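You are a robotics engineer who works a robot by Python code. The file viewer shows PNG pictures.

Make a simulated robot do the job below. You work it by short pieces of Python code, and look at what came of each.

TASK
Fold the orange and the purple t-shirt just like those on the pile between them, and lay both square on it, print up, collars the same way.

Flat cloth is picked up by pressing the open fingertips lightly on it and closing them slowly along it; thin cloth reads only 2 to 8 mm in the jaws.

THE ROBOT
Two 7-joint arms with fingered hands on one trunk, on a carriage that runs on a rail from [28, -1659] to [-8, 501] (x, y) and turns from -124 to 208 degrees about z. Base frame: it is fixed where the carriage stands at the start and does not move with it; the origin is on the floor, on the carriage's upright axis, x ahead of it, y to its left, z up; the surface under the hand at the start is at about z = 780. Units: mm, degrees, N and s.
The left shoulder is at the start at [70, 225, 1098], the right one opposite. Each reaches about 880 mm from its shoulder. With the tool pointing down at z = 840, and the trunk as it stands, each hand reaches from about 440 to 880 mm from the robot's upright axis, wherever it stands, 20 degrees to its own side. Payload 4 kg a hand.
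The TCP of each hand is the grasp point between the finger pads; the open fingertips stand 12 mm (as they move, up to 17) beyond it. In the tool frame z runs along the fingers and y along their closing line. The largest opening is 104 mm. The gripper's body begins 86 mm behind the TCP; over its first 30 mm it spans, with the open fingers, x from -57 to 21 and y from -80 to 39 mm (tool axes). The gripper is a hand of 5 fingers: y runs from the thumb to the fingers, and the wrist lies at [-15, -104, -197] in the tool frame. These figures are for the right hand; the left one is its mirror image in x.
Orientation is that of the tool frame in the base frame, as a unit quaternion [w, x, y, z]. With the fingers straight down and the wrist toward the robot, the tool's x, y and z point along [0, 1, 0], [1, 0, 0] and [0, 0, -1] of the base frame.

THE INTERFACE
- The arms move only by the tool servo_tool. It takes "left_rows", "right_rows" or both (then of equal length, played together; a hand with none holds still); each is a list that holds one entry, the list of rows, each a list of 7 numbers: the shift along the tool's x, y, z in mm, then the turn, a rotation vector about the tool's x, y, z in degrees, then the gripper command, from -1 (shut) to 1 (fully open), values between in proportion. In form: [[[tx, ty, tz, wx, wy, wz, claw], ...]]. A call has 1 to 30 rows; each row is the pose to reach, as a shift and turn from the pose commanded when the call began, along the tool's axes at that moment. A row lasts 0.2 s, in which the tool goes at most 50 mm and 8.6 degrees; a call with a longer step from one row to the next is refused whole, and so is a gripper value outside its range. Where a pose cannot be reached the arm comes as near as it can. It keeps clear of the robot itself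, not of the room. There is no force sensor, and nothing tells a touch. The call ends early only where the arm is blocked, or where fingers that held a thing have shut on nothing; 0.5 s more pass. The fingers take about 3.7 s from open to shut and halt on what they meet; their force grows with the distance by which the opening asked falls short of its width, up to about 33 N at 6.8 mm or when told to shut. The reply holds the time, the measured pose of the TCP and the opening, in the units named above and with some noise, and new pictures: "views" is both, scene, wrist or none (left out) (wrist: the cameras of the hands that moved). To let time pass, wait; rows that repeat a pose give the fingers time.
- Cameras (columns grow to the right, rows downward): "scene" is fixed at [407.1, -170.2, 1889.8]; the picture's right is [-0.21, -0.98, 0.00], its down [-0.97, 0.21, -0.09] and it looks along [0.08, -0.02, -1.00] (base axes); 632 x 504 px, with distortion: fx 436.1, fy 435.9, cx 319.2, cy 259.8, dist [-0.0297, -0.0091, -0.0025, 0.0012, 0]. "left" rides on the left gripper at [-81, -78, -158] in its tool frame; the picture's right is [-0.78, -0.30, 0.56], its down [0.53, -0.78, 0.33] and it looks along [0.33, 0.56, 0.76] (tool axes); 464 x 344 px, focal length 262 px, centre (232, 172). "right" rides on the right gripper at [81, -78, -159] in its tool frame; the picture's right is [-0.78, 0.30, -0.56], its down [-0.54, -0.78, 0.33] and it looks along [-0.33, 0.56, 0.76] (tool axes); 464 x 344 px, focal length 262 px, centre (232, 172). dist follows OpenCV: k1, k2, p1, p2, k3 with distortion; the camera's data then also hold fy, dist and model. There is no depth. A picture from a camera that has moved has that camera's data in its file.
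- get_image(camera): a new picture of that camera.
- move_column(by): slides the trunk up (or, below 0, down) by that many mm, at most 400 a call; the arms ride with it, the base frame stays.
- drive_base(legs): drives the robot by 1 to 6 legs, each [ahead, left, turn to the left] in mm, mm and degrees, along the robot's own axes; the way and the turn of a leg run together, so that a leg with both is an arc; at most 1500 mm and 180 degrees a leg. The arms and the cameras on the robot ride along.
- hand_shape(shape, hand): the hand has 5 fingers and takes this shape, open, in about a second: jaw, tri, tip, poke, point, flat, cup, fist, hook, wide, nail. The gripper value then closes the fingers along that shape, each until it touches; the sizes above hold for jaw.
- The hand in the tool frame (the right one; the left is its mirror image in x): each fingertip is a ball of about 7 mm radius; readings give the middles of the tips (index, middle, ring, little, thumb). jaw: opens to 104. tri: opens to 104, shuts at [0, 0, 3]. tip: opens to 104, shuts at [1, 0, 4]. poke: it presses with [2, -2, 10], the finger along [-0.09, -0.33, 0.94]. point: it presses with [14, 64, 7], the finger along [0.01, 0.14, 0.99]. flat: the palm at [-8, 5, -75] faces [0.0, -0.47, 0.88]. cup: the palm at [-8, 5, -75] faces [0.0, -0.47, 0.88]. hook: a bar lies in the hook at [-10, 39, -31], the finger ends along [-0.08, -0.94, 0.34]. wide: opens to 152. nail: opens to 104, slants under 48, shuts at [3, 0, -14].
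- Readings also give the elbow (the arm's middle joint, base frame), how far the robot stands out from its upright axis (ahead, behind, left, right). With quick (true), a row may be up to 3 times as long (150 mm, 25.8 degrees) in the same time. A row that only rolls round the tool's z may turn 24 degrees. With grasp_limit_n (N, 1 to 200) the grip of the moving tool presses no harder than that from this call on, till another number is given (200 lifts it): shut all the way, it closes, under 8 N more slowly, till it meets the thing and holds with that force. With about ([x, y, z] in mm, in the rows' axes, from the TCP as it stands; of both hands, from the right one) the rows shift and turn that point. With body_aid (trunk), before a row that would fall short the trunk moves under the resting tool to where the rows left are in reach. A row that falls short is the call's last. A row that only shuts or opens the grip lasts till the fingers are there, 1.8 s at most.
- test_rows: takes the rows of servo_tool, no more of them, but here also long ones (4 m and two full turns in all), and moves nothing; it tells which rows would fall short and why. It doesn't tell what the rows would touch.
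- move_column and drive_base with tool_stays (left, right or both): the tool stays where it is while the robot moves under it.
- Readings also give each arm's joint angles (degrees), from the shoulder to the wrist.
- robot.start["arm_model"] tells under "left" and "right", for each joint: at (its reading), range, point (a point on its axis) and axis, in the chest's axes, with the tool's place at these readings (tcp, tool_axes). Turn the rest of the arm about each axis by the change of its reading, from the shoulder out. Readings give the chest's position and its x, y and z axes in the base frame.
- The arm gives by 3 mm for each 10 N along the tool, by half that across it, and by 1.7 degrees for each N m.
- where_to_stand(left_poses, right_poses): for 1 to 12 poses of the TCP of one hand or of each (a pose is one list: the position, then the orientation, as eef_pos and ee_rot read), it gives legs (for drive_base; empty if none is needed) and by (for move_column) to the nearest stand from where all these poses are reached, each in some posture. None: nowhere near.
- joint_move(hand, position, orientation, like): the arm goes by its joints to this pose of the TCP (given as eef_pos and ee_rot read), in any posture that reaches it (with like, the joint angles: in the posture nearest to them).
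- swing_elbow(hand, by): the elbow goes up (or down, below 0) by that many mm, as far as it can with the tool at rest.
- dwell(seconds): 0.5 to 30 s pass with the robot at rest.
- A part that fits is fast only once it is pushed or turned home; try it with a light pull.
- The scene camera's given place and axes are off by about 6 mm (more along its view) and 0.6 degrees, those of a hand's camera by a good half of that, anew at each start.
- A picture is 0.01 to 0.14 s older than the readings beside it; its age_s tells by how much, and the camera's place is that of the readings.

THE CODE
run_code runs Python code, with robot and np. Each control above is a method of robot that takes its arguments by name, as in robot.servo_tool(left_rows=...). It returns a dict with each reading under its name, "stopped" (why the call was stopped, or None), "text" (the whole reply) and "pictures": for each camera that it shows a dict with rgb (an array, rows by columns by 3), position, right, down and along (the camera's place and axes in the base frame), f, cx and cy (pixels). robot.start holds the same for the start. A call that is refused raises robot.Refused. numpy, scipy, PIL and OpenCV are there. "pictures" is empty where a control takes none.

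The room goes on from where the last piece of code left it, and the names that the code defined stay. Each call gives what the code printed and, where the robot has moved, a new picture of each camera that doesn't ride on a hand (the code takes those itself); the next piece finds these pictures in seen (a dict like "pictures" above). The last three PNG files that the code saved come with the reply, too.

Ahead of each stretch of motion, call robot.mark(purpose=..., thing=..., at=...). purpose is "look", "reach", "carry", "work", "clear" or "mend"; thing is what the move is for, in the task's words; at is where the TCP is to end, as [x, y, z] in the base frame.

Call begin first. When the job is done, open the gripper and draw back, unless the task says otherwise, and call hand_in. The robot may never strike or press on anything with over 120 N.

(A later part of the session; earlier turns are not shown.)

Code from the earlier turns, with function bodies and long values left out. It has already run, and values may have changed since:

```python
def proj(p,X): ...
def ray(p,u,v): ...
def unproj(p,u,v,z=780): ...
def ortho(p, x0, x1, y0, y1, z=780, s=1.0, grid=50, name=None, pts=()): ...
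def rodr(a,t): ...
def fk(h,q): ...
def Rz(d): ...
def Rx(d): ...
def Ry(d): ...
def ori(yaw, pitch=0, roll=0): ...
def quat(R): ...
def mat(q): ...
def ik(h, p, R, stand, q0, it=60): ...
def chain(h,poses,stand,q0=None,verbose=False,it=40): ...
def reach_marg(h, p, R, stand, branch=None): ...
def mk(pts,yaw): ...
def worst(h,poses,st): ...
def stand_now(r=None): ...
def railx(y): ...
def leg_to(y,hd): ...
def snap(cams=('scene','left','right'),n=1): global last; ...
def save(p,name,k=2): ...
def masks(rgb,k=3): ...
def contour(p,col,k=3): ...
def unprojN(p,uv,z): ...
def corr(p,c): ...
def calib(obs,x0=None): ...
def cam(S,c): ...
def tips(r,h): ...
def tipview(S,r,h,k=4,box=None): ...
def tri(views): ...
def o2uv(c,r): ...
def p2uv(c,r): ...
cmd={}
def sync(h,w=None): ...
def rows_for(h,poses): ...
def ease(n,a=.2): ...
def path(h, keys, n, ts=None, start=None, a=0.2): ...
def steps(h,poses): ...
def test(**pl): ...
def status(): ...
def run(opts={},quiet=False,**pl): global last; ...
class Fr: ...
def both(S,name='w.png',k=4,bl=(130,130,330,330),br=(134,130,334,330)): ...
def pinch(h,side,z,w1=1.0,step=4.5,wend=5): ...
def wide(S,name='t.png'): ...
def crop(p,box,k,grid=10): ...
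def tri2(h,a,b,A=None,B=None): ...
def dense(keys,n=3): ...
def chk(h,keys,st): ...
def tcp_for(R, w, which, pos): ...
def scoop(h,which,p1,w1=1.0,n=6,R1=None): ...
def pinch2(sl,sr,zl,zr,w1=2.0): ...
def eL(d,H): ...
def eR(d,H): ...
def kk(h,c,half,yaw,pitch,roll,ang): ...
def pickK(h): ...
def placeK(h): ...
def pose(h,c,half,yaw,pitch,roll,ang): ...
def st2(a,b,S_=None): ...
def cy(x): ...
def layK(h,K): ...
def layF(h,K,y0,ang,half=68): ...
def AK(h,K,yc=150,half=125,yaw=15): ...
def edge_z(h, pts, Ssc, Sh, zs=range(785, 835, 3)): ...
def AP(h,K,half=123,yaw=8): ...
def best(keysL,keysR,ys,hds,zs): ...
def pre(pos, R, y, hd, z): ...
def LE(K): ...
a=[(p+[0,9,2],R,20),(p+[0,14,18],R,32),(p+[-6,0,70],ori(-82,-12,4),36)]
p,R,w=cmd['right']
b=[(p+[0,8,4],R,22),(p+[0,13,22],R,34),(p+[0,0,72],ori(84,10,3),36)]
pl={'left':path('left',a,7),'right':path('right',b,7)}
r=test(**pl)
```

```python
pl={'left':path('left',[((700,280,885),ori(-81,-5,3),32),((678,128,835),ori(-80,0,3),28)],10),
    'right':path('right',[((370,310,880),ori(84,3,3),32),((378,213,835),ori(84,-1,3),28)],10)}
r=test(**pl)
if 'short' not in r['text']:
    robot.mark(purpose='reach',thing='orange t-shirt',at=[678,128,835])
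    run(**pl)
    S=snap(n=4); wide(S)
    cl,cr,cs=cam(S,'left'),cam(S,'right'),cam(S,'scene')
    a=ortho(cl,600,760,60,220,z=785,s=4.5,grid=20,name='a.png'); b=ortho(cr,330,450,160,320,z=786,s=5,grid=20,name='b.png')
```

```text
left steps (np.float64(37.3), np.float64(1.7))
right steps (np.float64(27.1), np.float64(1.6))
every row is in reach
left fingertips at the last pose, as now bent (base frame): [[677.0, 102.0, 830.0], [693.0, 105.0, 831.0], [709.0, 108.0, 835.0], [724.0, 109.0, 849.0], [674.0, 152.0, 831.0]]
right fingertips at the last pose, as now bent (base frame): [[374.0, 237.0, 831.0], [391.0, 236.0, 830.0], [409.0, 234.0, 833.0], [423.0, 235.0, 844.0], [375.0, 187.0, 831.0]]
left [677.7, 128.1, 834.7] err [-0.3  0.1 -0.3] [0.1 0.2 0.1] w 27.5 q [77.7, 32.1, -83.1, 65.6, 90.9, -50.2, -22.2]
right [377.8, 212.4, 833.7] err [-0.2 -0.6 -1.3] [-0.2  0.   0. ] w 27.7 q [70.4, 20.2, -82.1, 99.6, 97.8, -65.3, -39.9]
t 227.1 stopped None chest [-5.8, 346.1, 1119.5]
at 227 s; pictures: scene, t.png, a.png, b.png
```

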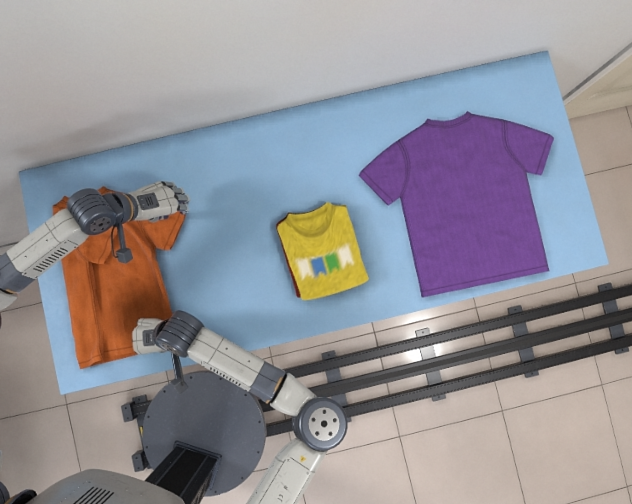

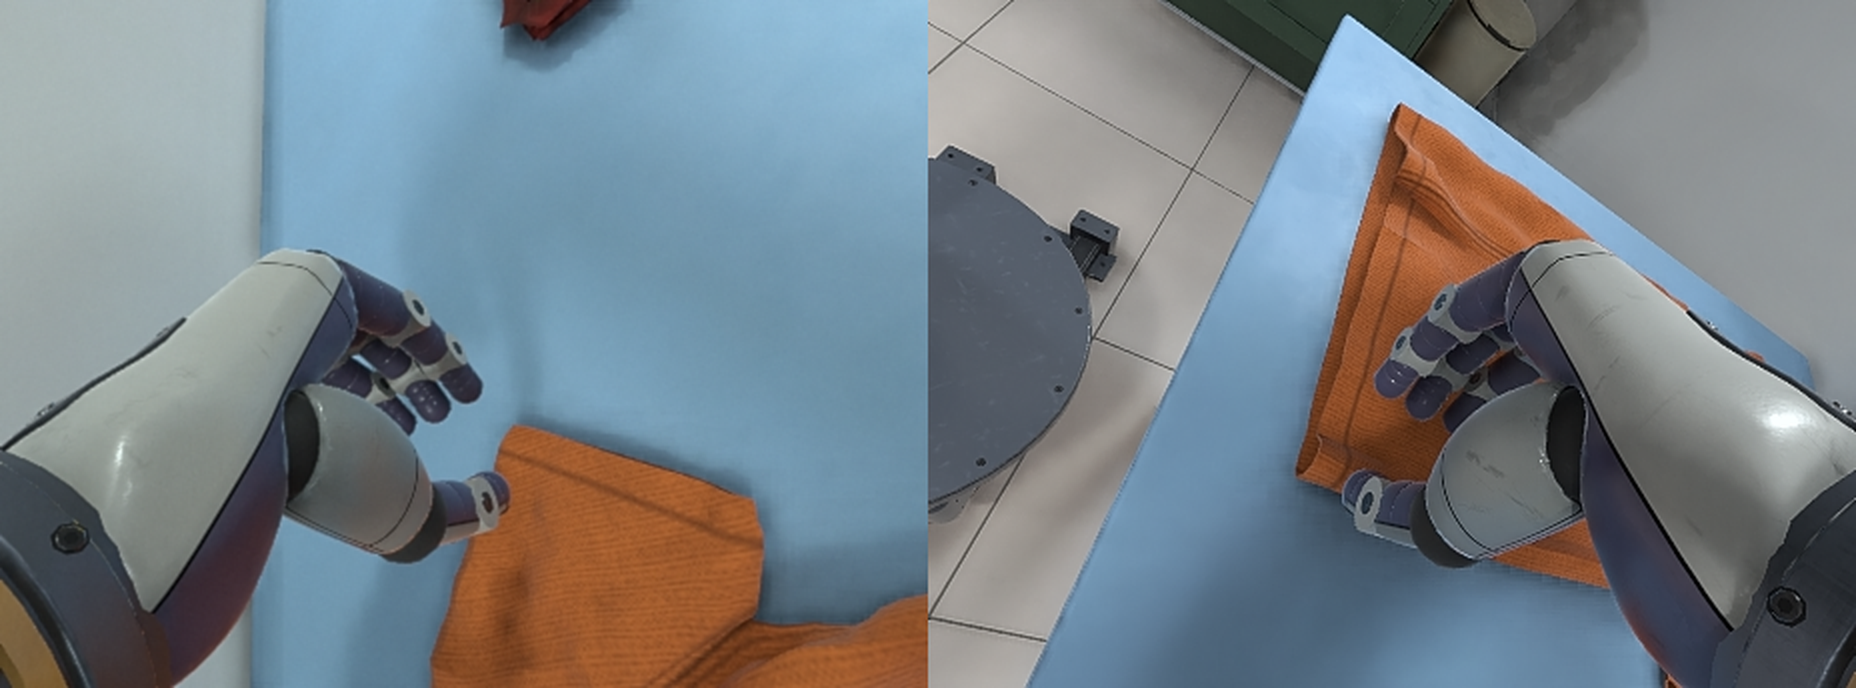

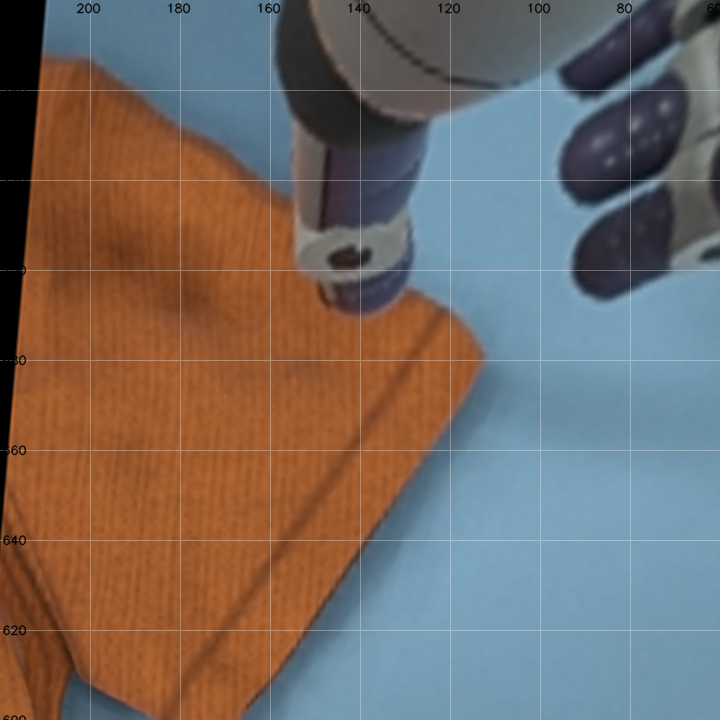

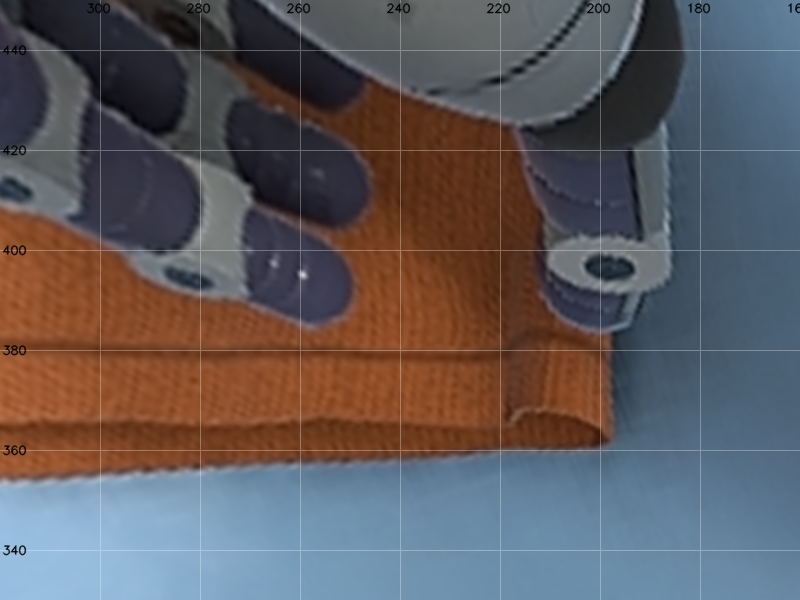

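```python
RL=ori(-80,-2.5,3); RR=ori(84,-1,3)
pL=np.array([674,129,791.3]); pR=np.array([380,212,791.5])
pl={'left':path('left',[(pL,RL,21)],4),'right':path('right',[(pR,RR,22)],4)}
robot.mark(purpose='reach',thing='orange t-shirt',at=[674,129,791.3])
run(**pl)
S=snap(('left','right'),n=1); wide(S,'a.png')
robot.mark(purpose='work',thing='orange t-shirt',at=[674,135,825])
run(**pinch2(0,0,791.3,791.5,1.0))
pl={'left':path('left',[(cmd['left'][0]+[1,0,32],None,None)],3),'right':path('right',[(cmd['right'][0]+[-2,2,24],None,None)],3)}
run(**pl)
S=snap(n=3); wide(S)
```

```text
left [673.9, 129.0, 793.5] err [-0.1  0.   2.2] [ 0.1 -0.1  0.2] w 21.8 q [72.5, 32.6, -82.3, 65.6, 89.8, -44.2, -24.3]
right [380.1, 212.6, 793.3] err [0.1 0.6 1.8] [-0.  -0.3  0.1] w 21.1 q [67.2, 19.7, -84.6, 96.6, 95.9, -62.3, -43.7]
t 228.4 stopped None chest [-6.9, 346.5, 1119.7]
left [673.3, 129.2, 791.7] err [-0.7  0.2  0.4] [0.1 0.  0. ] w 7.0 q [72.4, 32.6, -82.3, 65.6, 89.8, -44.2, -24.4]
right [379.8, 212.4, 792.6] err [-0.2  0.4  1.1] [-0.  -0.2  0.1] w 9.7 q [67.2, 19.7, -84.6, 96.6, 95.9, -62.4, -43.6]
t 230.2 stopped None chest [-6.5, 346.3, 1119.5]
left [675.2, 128.9, 822.7] err [ 0.2 -0.1 -0.6] [0.  0.1 0.2] w 3.1 q [75.8, 33.6, -83.1, 67.5, 90.8, -46.3, -22.6]
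right [377.9, 214.1, 814.5] err [-0.1  0.1 -1. ] [-0.2  0.   0. ] w 6.4 q [69.0, 19.9, -83.6, 98.6, 96.6, -63.7, -41.1]
t 231.4 stopped None chest [-5.8, 346.0, 1119.9]
at 232 s; pictures: scene, a.png, t.png
```

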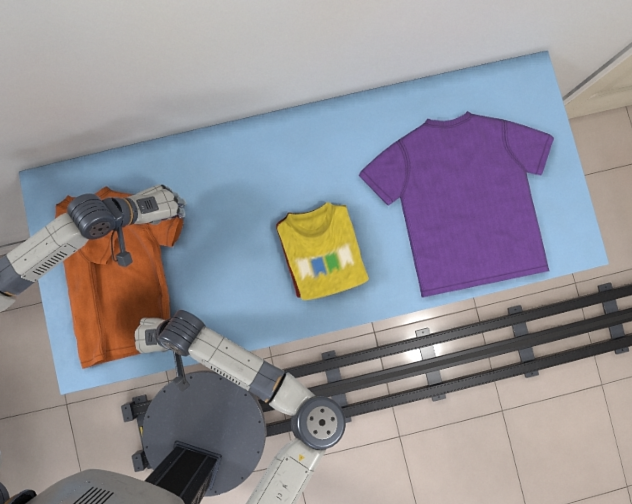

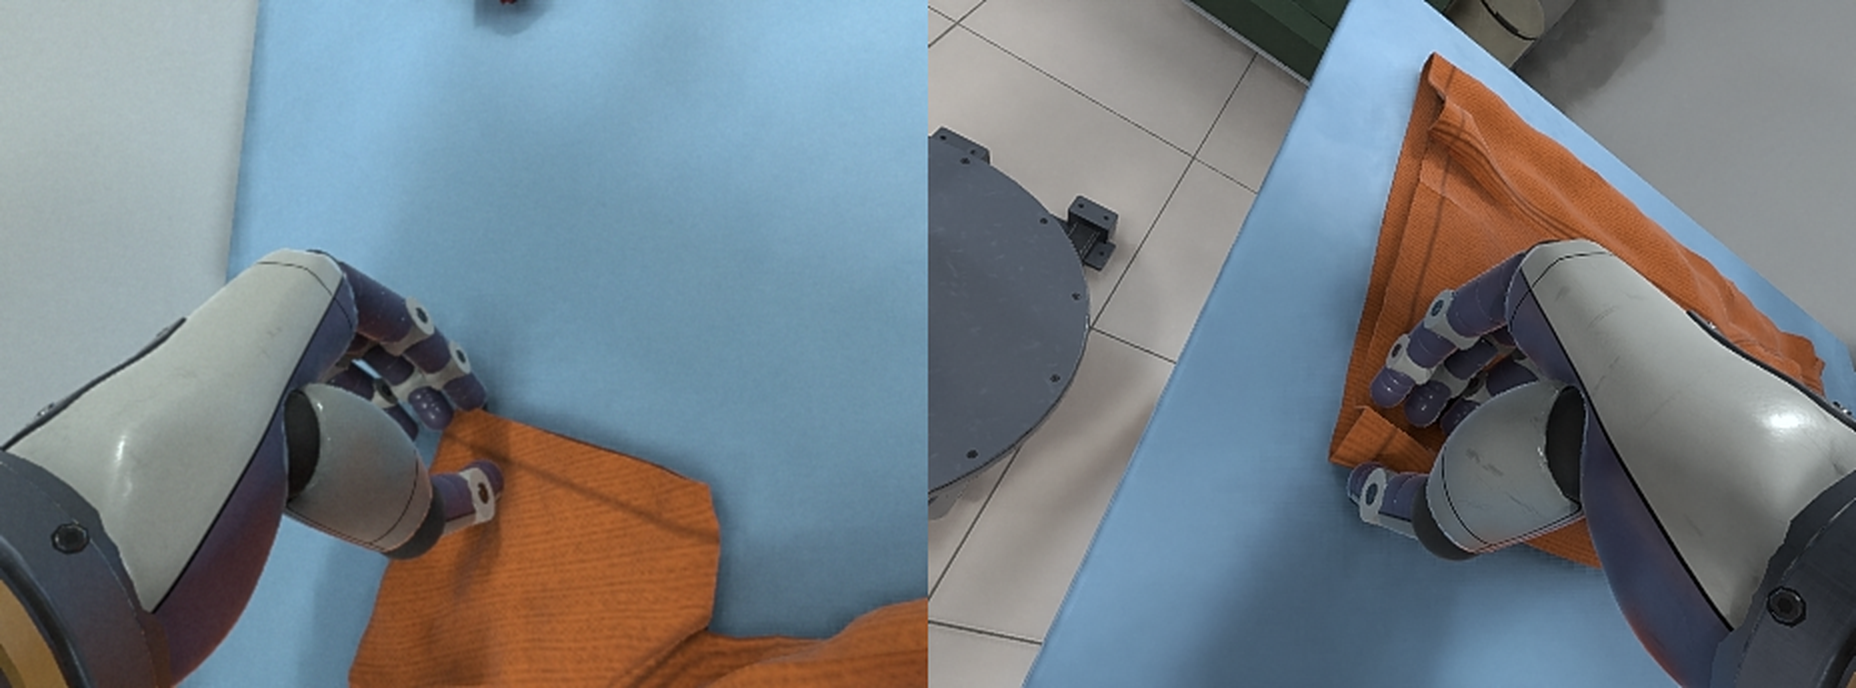

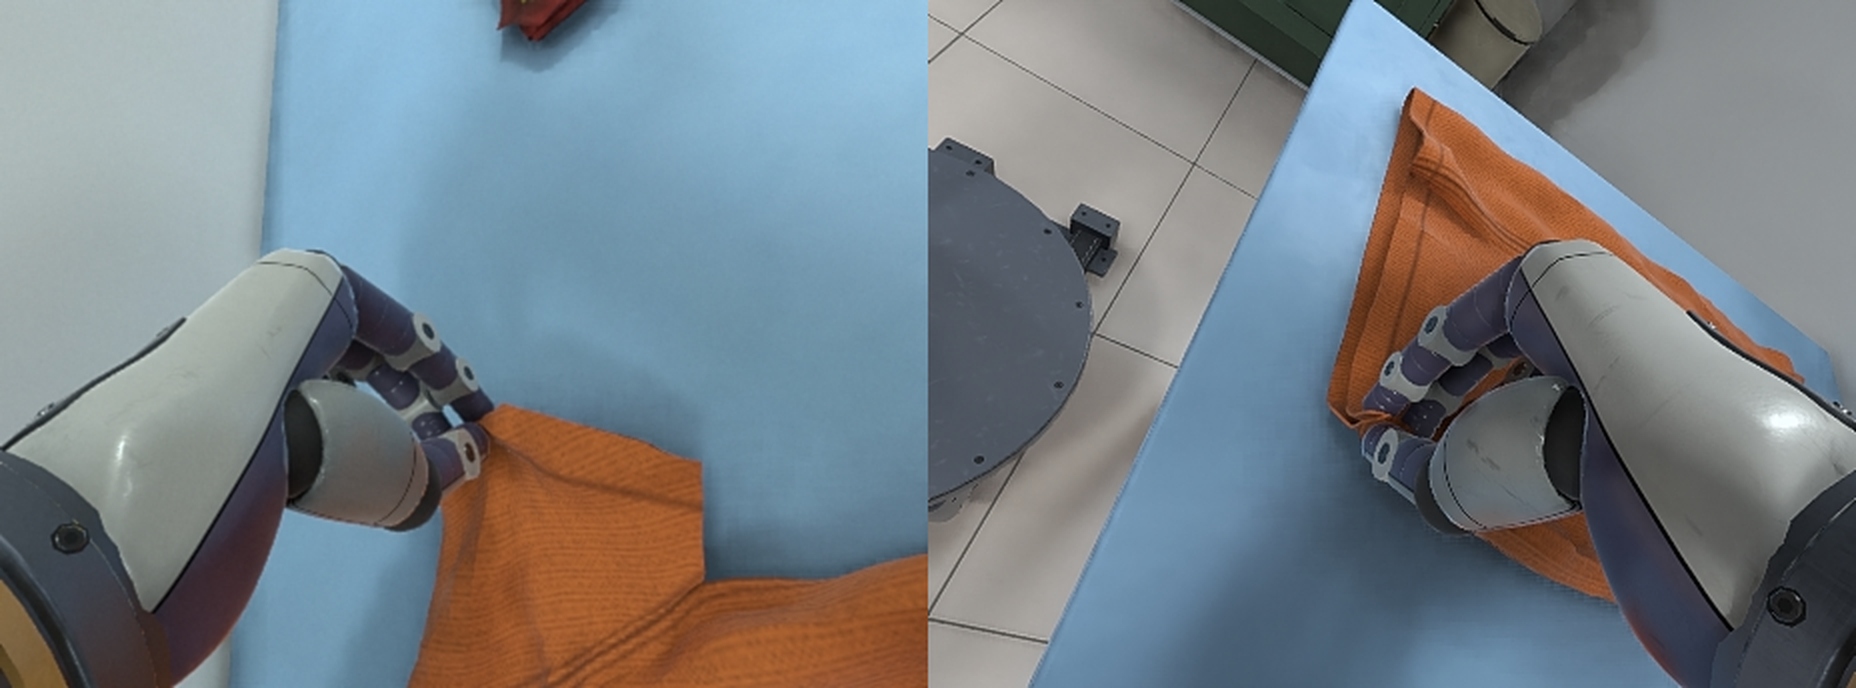

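```python
def arc(yc,R,x,angs,fs,zb=786,sgn=1):
    return [np.array([x,yc-sgn*R*f*np.cos(np.radians(a)),zb+R*f*np.sin(np.radians(a))]) for a,f in zip(angs,fs)]
PL=arc(269,144,676,(45,90,130),(.97,.95,.92))+[np.array([677,402,822])]
PR=arc(269,64,378,(50,90,130),(.97,.97,.95))+[np.array([378,324,812])]
a=[(p,ori(-80,pt,3),None) for p,pt in zip(PL,(-6,-12,-18,-24))]
b=[(p,ori(84,pt,3),None) for p,pt in zip(PR,(3,8,13,18))]
ts=[.2,.5,.77,1]
pl={'left':path('left',a,15,ts=ts),'right':path('right',b,15,ts=ts)}
r=test(**pl)
if 'short' not in r['text']:
    robot.mark(purpose='work',thing='orange t-shirt',at=[677,402,822])
    run(**pl)
    S=snap(n=4); wide(S)
    o=ortho(cam(S,'scene'),300,900,20,520,z=790,s=1.8,name='o.png')
```

```text
left steps (np.float64(29.4), np.float64(2.0))
right steps (np.float64(13.2), np.float64(1.7))
every row is in reach
left fingertips at the last pose, as now bent (base frame): [[673.0, 391.0, 821.0], [689.0, 400.0, 822.0], [704.0, 404.0, 823.0], [718.0, 410.0, 837.0], [677.0, 405.0, 820.0]]
right fingertips at the last pose, as now bent (base frame): [[373.0, 332.0, 804.0], [389.0, 329.0, 805.0], [405.0, 325.0, 808.0], [421.0, 329.0, 818.0], [377.0, 319.0, 812.0]]
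left [677.2, 402.3, 821.8] err [ 0.2  0.3 -0.2] [-0.   0.1 -0.1] w 3.1 q [47.3, 75.0, -64.2, 84.4, 145.1, -38.3, -83.1]
right [378.0, 323.4, 811.6] err [ 0.  -0.6 -0.4] [-0.1 -0.2  0.1] w 1.1 q [77.6, -4.9, -93.3, 90.8, 85.7, -70.7, -17.4]
t 235.5 stopped None chest [-5.9, 346.0, 1119.7]
at 236 s; pictures: scene, t.png, o.png
```

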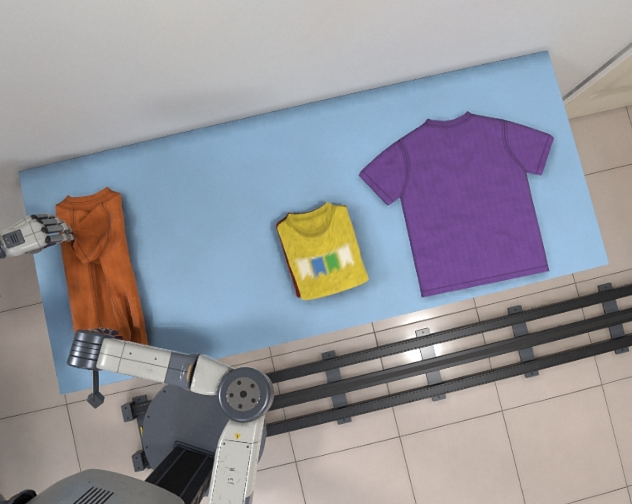

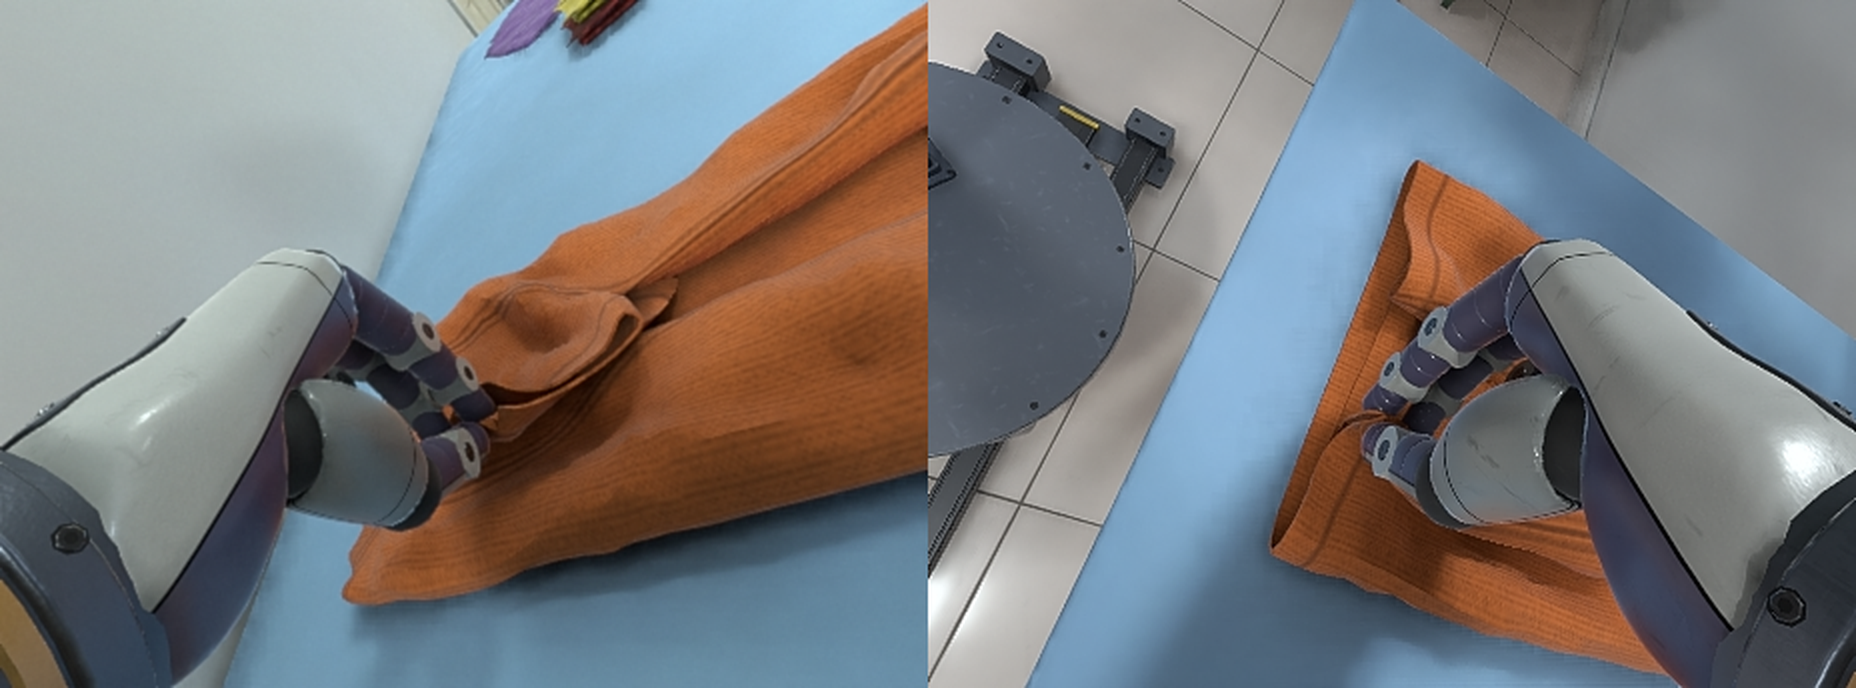

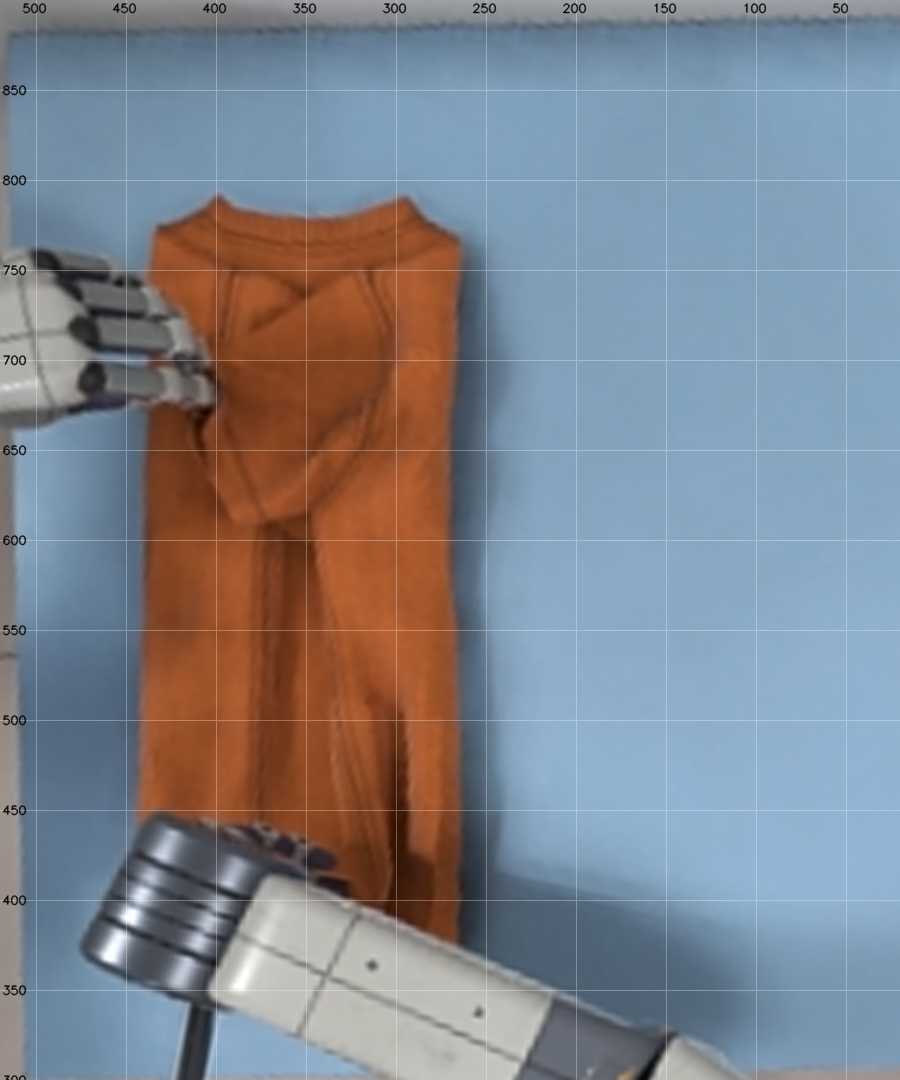

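```python
robot.mark(purpose='clear',thing='orange t-shirt',at=[680,400,885])
p,R,w=cmd['left']; a=[(p+[0,6,-3],R,20),(p+[0,12,14],R,32),(p+[4,0,62],ori(-72,-12,4),34)]
p,R,w=cmd['right']; b=[(p+[0,9,0],R,20),(p+[0,14,20],R,32),(p+[4,-4,70],ori(78,10,3),34)]
pl={'left':path('left',a,7),'right':path('right',b,7)}
r=test(**pl)
if 'short' not in r['text']:
    run(**pl)
    S=snap(n=4); wide(S)
    o=ortho(cam(S,'scene'),300,900,120,520,z=790,s=1.8,name='o.png')
```

```text
left steps (np.float64(19.7), np.float64(3.1))
right steps (np.float64(19.3), np.float64(2.3))
every row is in reach
left fingertips at the last pose, as now bent (base frame): [[679.0, 390.0, 881.0], [693.0, 401.0, 883.0], [708.0, 408.0, 885.0], [721.0, 413.0, 899.0], [681.0, 404.0, 883.0]]
right fingertips at the last pose, as now bent (base frame): [[378.0, 330.0, 875.0], [394.0, 324.0, 876.0], [409.0, 317.0, 879.0], [426.0, 317.0, 890.0], [380.0, 316.0, 880.0]]
left [681.4, 401.8, 883.5] err [ 0.4 -0.2 -0.5] [-0.1 -0.2 -0.2] w 33.4 q [62.7, 77.7, -68.7, 94.4, 110.2, -40.9, -40.8]
right [382.2, 319.7, 880.8] err [ 0.2 -0.3 -1.2] [0.1 0.1 0. ] w 35.6 q [80.3, 0.7, -85.4, 96.9, 89.3, -69.6, -12.1]
t 237.4 stopped None chest [-5.8, 346.1, 1120.3]
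at 237 s; pictures: scene, t.png, o.png
```

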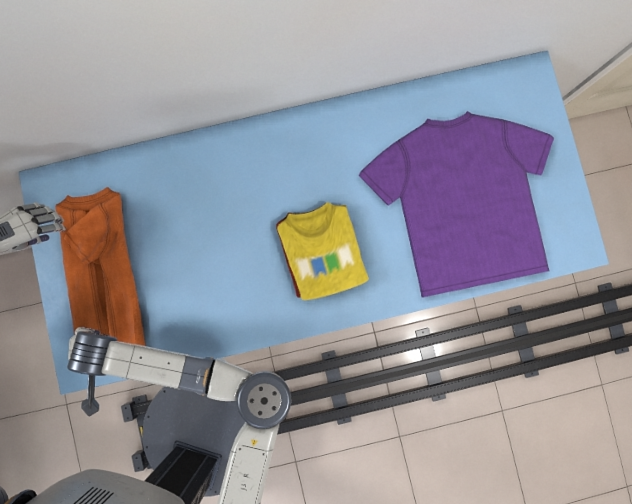

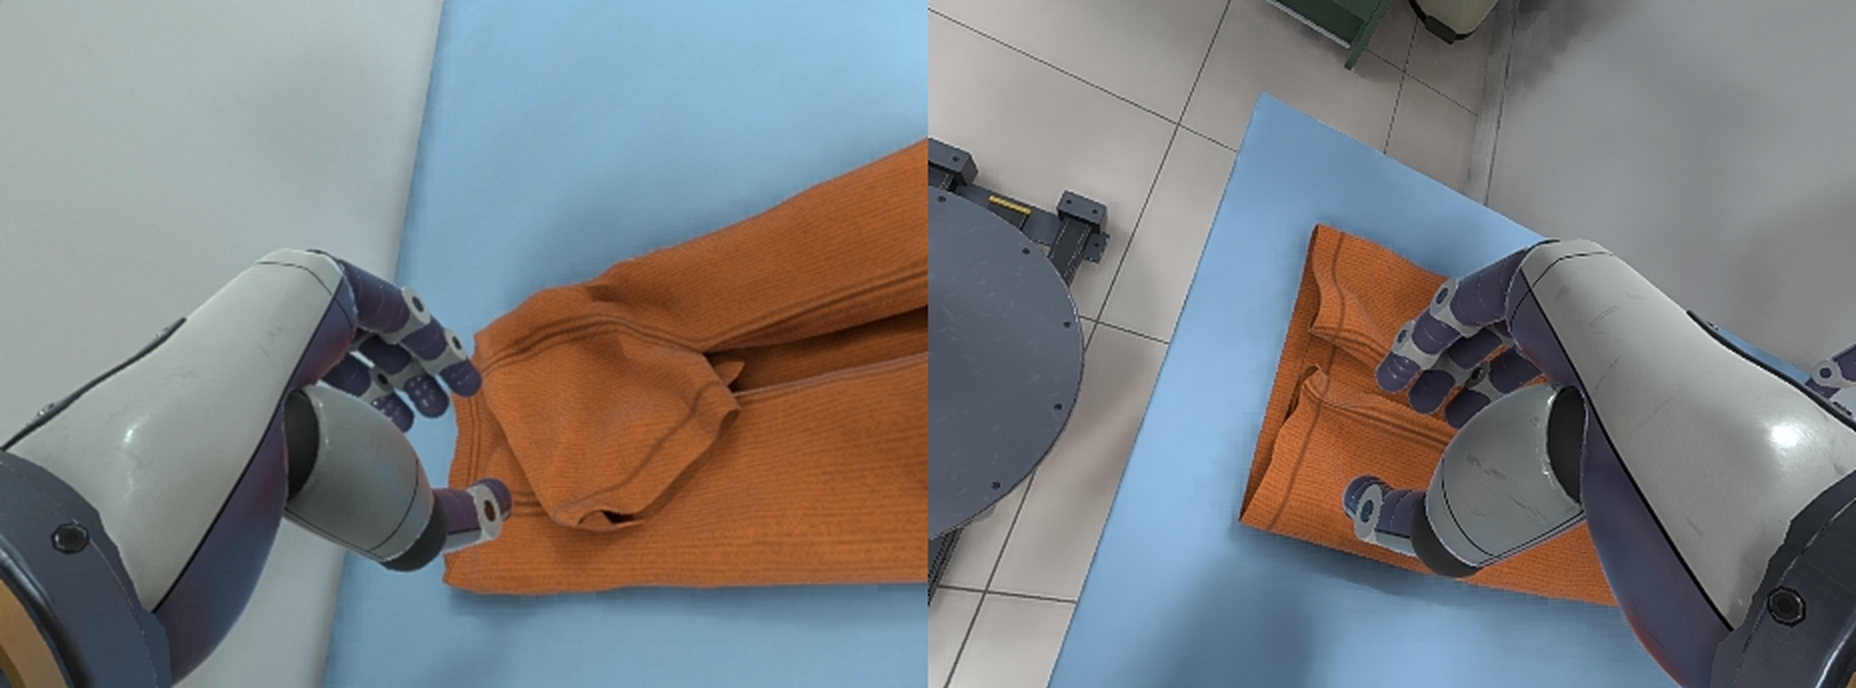

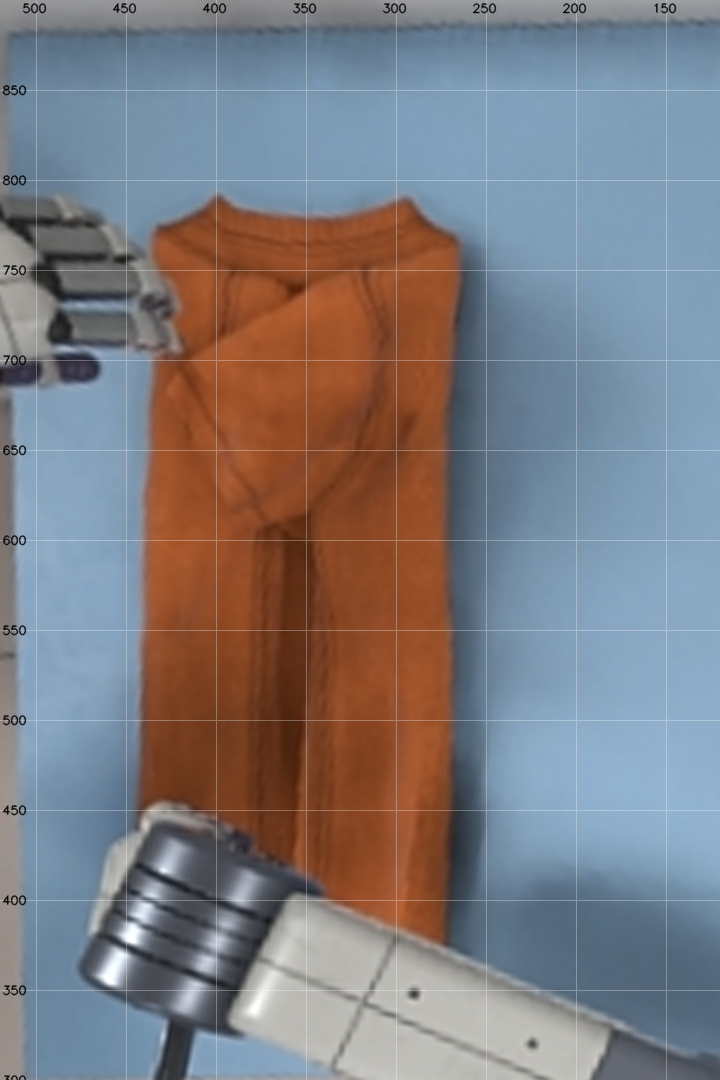

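```python
def KH(sg,yc0=348,yc1=357,half=63):
    return [((760,yc0+sg*half,792),(-26*sg,-2,4)),((570,352+sg*half,975),(-26*sg,-10,2)),((378,yc1+sg*half,808),(-26*sg,-22,2))]
res=best(KH(1),KH(-1),(330,352,375),(-4,0,4),(1120,1160,1200,1240,1280))
for r_ in res[:10]: print(r_)
for z in (1120,1160,1200,1240,1280):
    st=(0,352,0,z); print(st,[chk('left',[k],st) for k in KH(1)],[chk('right',[k],st) for k in KH(-1)])
```

```text
(16, 16, 16, 375, 0, 1240)
(11, 16, 11, 352, 0, 1240)
(11, 12, 11, 375, 0, 1200)
(11, 12, 11, 330, 4, 1200)
(11, 11, 12, 352, 0, 1200)
(10, 10, 13, 375, -4, 1200)
(10, 10, 13, 330, 0, 1200)
(9, 13, 9, 375, 4, 1200)
(9, 13, 9, 352, 4, 1200)
(8, 9, 8, 352, -4, 1200)
(0, 352, 0, 1120) [30, 29, -34] [30, 30, -25]
(0, 352, 0, 1160) [28, 29, 5] [28, 30, 6]
(0, 352, 0, 1200) [25, 30, 11] [26, 31, 12]
(0, 352, 0, 1240) [21, 31, 18] [11, 32, 18]
(0, 352, 0, 1280) [-9, 34, 25] [-104, 34, 25]
at 237 s; pictures: none, as the robot has not moved
```

```python
robot.mark(purpose='reach',thing='orange t-shirt shoulders',at=[755,348,850])
last=robot.move_column(by=float(1238-stand_now()[3]),tool_stays='both'); print(last['stopped'])
last=robot.drive_base(legs=[leg_to(368,0)],tool_stays='both'); print(stand_now(),last['stopped'])
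sync('left',34); sync('right',34); status()
pl={'left':path('left',[((748,418,845),ori(-26,-2,4),34)],13),'right':path('right',[((560,270,885),ori(50,3,3),34),((748,278,845),ori(26,-2,4),34)],13)}
r=test(**pl)
if 'short' not in r['text']:
    run(**pl)
    S=snap(n=4); wide(S)
    cl,cr,cs=cam(S,'left'),cam(S,'right'),cam(S,'scene')
    a=ortho(cl,680,820,240,460,z=787,s=4,grid=20,name='a.png'); b=ortho(cr,680,820,240,460,z=787,s=4,grid=20,name='b.png')
```

```text
None
(-6.1, 367.5, np.float64(0.5271063004302443), 1237.0) None
left [681.5, 407.6, 884.2] err [0. 0. 0.] [0. 0. 0.] w 33.4 q [67.0, 20.6, -77.5, 54.5, 108.4, -44.0, -58.8]
right [382.6, 323.0, 881.1] err [0. 0. 0.] [0. 0. 0.] w 35.6 q [69.2, 40.3, -93.4, 118.2, 69.8, -55.6, 2.1]
t 244.6 stopped None chest [-6.1, 367.5, 1237.0]
left steps (np.float64(7.0), np.float64(4.2))
right steps (np.float64(36.1), np.float64(5.2))
every row is in reach
left fingertips at the last pose, as now bent (base frame): [[767.0, 403.0, 841.0], [774.0, 418.0, 843.0], [782.0, 433.0, 847.0], [789.0, 445.0, 861.0], [725.0, 429.0, 841.0]]
right fingertips at the last pose, as now bent (base frame): [[767.0, 294.0, 842.0], [774.0, 279.0, 842.0], [783.0, 264.0, 843.0], [791.0, 250.0, 854.0], [725.0, 267.0, 842.0]]
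left [747.9, 418.8, 845.2] err [-0.1  0.8  0.2] [-0.2 -0.   0.1] w 33.4 q [75.0, 7.9, -100.3, 41.5, 73.5, -33.2, 17.6]
right [748.1, 278.3, 844.4] err [ 0.1  0.3 -0.6] [ 0.2  0.2 -0.1] w 35.9 q [68.5, 15.2, -81.5, 41.8, 77.9, -37.3, 0.8]
t 247.7 stopped None chest [-6.1, 368.2, 1236.8]
at 248 s; pictures: scene, t.png, a.png, b.png
```

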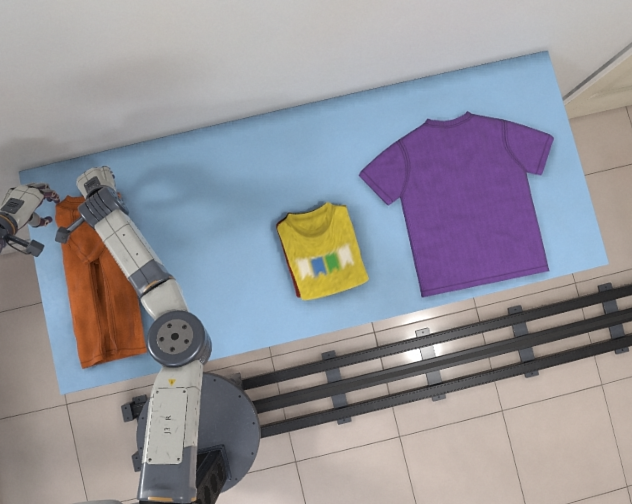

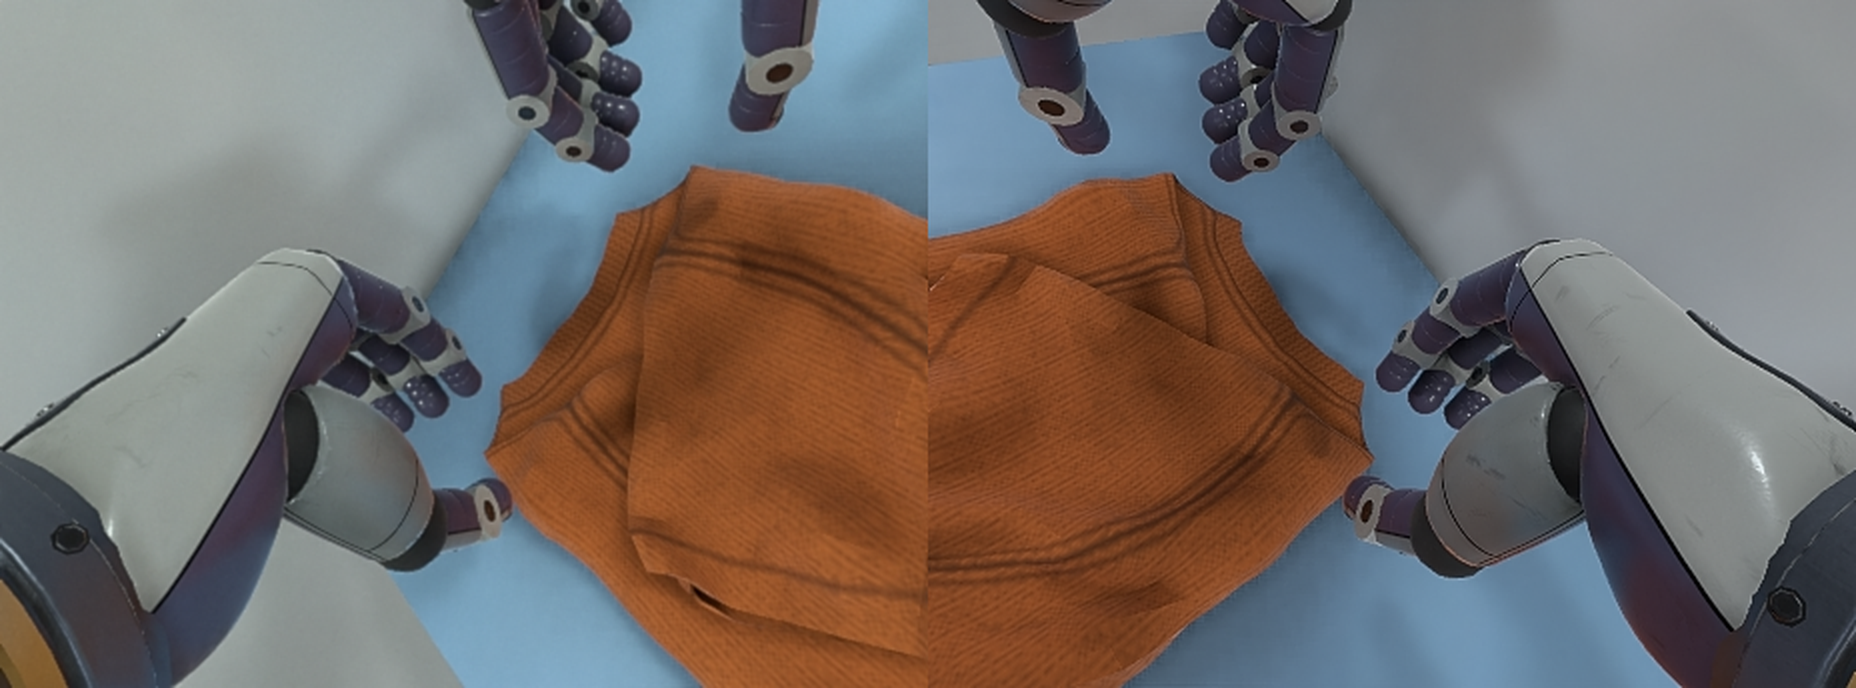

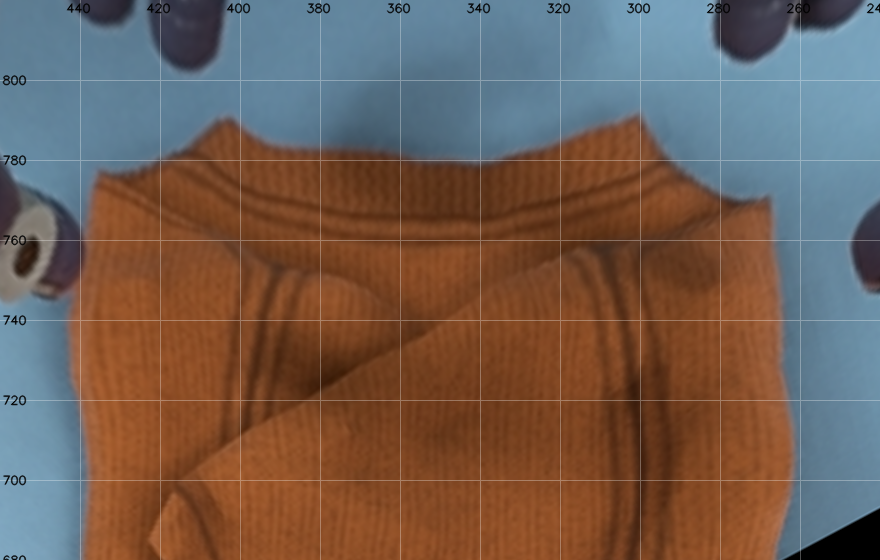

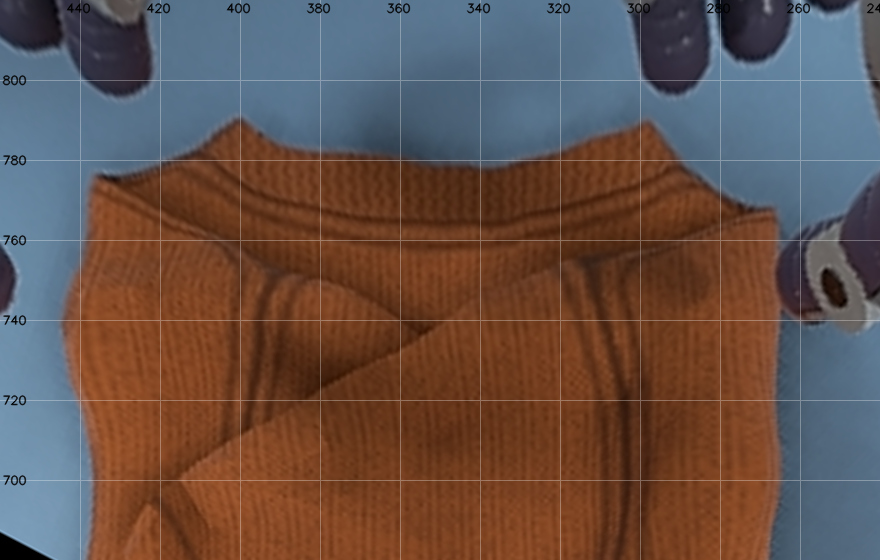

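```python
print(cl['position'],cr['position'])
def campos(h,p,R): return np.array(p)+R@np.array([-81 if h=='left' else 81,-78,-158.5])
for yw,rl in [(26,4),(20,4),(20,0),(16,0),(16,-3)]:
    a=campos('left',(765,421,792),ori(-yw,-2,rl)); b=campos('right',(760,281,792),ori(yw,-2,rl)); print(yw,rl,np.round(a),np.round(b))
print(tips(last,'left')-cmd['left'][0]); print(tips(last,'right')-cmd['right'][0])
```

```text
[626.51296339 371.30133951 998.39611231] [ 637.9150395   304.56265464 1005.57359188]
26 4 [650. 375. 942.] [654. 307. 953.]
20 4 [655. 363. 942.] [658. 318. 953.]
20 0 [659. 373. 948.] [654. 329. 948.]
16 0 [662. 366. 948.] [657. 336. 948.]
16 -3 [665. 374. 952.] [655. 344. 943.]
[[ 19.45923355 -15.36841164  -3.60116405]
 [ 26.42496138   0.7267689   -1.85938362]
 [ 33.29148916  15.39863292   1.71933159]
 [ 40.4912016   27.49097678  15.43535728]
 [-22.63143828  11.14985162  -3.25902592]]
[[ 19.13515781  16.08100729  -3.57196503]
 [ 26.40742924   2.22709796  -3.62910217]
 [ 34.72907057 -14.37107783  -2.10895545]
 [ 43.35567493 -27.09541697   9.56207237]
 [-22.43797283 -10.5335864   -3.8331388 ]]
at 248 s; pictures: none, as the robot has not moved
```

```python
RL=ori(-18,1,-2); RR=ori(18,1,3)
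pL=np.array([766,420.5,791]); pR=np.array([759,283.5,791])
pl={'left':path('left',[(pL+[-3,0,18],RL,31),(pL,RL,31)],5),'right':path('right',[(pR+[-3,0,18],RR,31),(pR,RR,31)],5)}
r=test(**pl)
if 'short' not in r['text']:
    robot.mark(purpose='reach',thing='orange t-shirt shoulders',at=[766,420.5,791])
    run(**pl)
    S=snap(('left','right'),n=1); wide(S,'a.png')
    robot.mark(purpose='work',thing='orange t-shirt',at=[740,420,835])
    run(**pinch2(0,0,791,791,1.0))
    pl={h:path(h,[(cmd[h][0]+[-22,0,42],None,None)],3) for h in ['left','right']}
    run(**pl)
    S=snap(n=3); wide(S)
```

```text
left steps (np.float64(15.6), np.float64(3.1))
right steps (np.float64(15.1), np.float64(2.6))
left hand would fall short: row 4, 5 (row 4: the arm is stretched; short by 8.0 mm and 1.0 degrees; the last pose is in reach with the trunk moved by -50.0 mm; with body_aid the robot looks for a place from which the rows are in reach)
left fingertips at the last pose, as now bent (base frame): [[786.0, 407.0, 787.0], [792.0, 424.0, 786.0], [797.0, 440.0, 788.0], [804.0, 454.0, 801.0], [742.0, 428.0, 788.0]]
right fingertips at the last pose, as now bent (base frame): [[780.0, 297.0, 786.0], [785.0, 280.0, 786.0], [791.0, 264.0, 789.0], [798.0, 250.0, 800.0], [735.0, 276.0, 789.0]]
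at 248 s; pictures: scene
```

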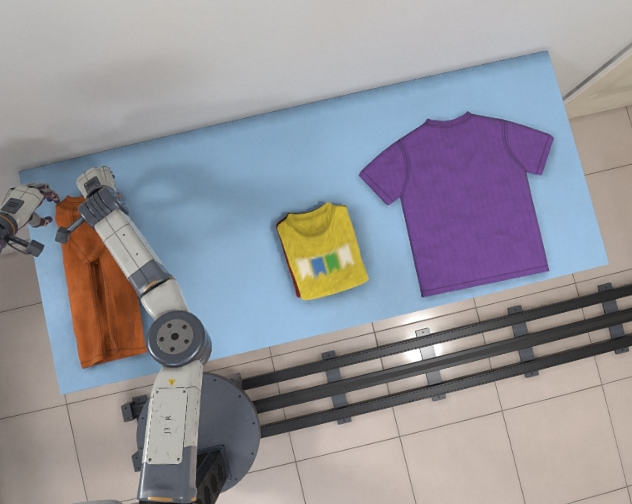

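```python
robot.mark(purpose='reach',thing='orange t-shirt shoulders',at=[766,420.5,791])
last=robot.move_column(by=-32); sync('left',34); sync('right',34)
pl={'left':path('left',[(pL+[-3,0,15],RL,31),(pL,RL,31)],4),'right':path('right',[(pR+[-3,0,15],RR,31),(pR,RR,31)],4)}
r=test(**pl)
if 'short' not in r['text']:
    run(**pl)
    S=snap(('left','right'),n=1); wide(S,'a.png')
    robot.mark(purpose='work',thing='orange t-shirt',at=[740,420,835])
    run(**pinch2(0,0,791,791,1.0))
    pl={h:path(h,[(cmd[h][0]+[-22,0,42],None,None)],3) for h in ['left','right']}
    run(**pl)
    S=snap(n=3); wide(S)
```

```text
left steps (np.float64(14.3), np.float64(4.0))
right steps (np.float64(12.6), np.float64(3.5))
left hand would fall short: row 4 (row 4: the arm is stretched; short by 4.0 mm and 0.0 degrees; the last pose is in reach with the trunk moved by -50.0 mm; with body_aid the robot looks for a place from which the rows are in reach)
left fingertips at the last pose, as now bent (base frame): [[787.0, 407.0, 786.0], [792.0, 423.0, 785.0], [798.0, 439.0, 788.0], [805.0, 453.0, 800.0], [742.0, 428.0, 788.0]]
right fingertips at the last pose, as now bent (base frame): [[780.0, 297.0, 786.0], [785.0, 281.0, 786.0], [791.0, 265.0, 788.0], [798.0, 250.0, 800.0], [735.0, 276.0, 789.0]]
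at 249 s; pictures: scene
```

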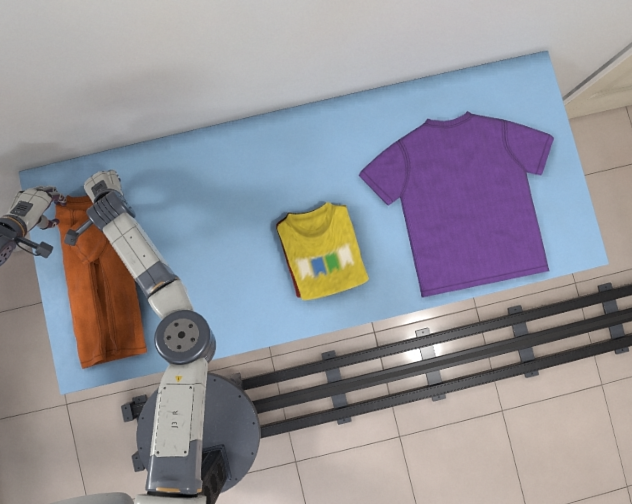

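```python
last=robot.move_column(by=-35,tool_stays='both'); sync('left',34); sync('right',34)
pl={'left':path('left',[(pL+[-3,0,15],RL,31),(pL,RL,31)],4),'right':path('right',[(pR+[-3,0,15],RR,31),(pR,RR,31)],4)}
r=test(**pl)
if 'short' not in r['text']:
    run(**pl)
    S=snap(('left','right'),n=1); wide(S,'a.png')
    robot.mark(purpose='work',thing='orange t-shirt',at=[740,420,835])
    run(**pinch2(0,0,791,791,1.0))
    pl={h:path(h,[(cmd[h][0]+[-22,0,42],None,None)],3) for h in ['left','right']}
    run(**pl)
    S=snap(n=3); wide(S)
```

```text
left steps (np.float64(14.2), np.float64(4.0))
right steps (np.float64(12.6), np.float64(3.5))
every row is in reach
left fingertips at the last pose, as now bent (base frame): [[786.0, 407.0, 787.0], [792.0, 423.0, 786.0], [797.0, 439.0, 788.0], [804.0, 453.0, 801.0], [742.0, 428.0, 788.0]]
right fingertips at the last pose, as now bent (base frame): [[780.0, 297.0, 787.0], [785.0, 281.0, 787.0], [792.0, 265.0, 789.0], [799.0, 250.0, 800.0], [735.0, 276.0, 789.0]]
left [765.0, 420.2, 793.9] err [-1.  -0.3  2.9] [-0.2 -0.1  0. ] w 32.1 q [74.5, 1.3, -93.5, 25.8, 82.7, -38.5, 9.9]
right [758.8, 283.7, 794.2] err [-0.2  0.2  3.2] [-0.1  0.1 -0.1] w 32.3 q [71.5, 10.9, -83.6, 37.5, 71.6, -41.6, 13.4]
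t 251.2 stopped None chest [-7.9, 368.2, 1170.8]
left [765.2, 420.0, 792.9] err [-0.8 -0.5  1.9] [-0.1 -0.1  0. ] w 8.8 q [74.5, 1.6, -93.8, 26.5, 82.4, -38.2, 10.6]
right [758.9, 283.6, 792.7] err [-0.1  0.1  1.7] [-0.1 -0.  -0.1] w 7.9 q [71.4, 11.1, -83.7, 37.9, 71.4, -41.4, 13.7]
t 253.4 stopped None chest [-7.1, 368.1, 1170.6]
left [743.9, 420.4, 833.0] err [-0.1 -0.1  0. ] [-0.1 -0.1  0. ] w 7.0 q [80.7, 10.9, -99.6, 47.5, 76.6, -41.3, 27.3]
right [737.3, 283.7, 833.2] err [0.3 0.2 0.2] [-0.1 -0.  -0.1] w 5.5 q [74.4, 18.7, -84.7, 54.5, 66.0, -47.0, 25.0]
t 254.8 stopped None chest [-6.1, 368.0, 1169.1]
at 255 s; pictures: scene, a.png, t.png
```

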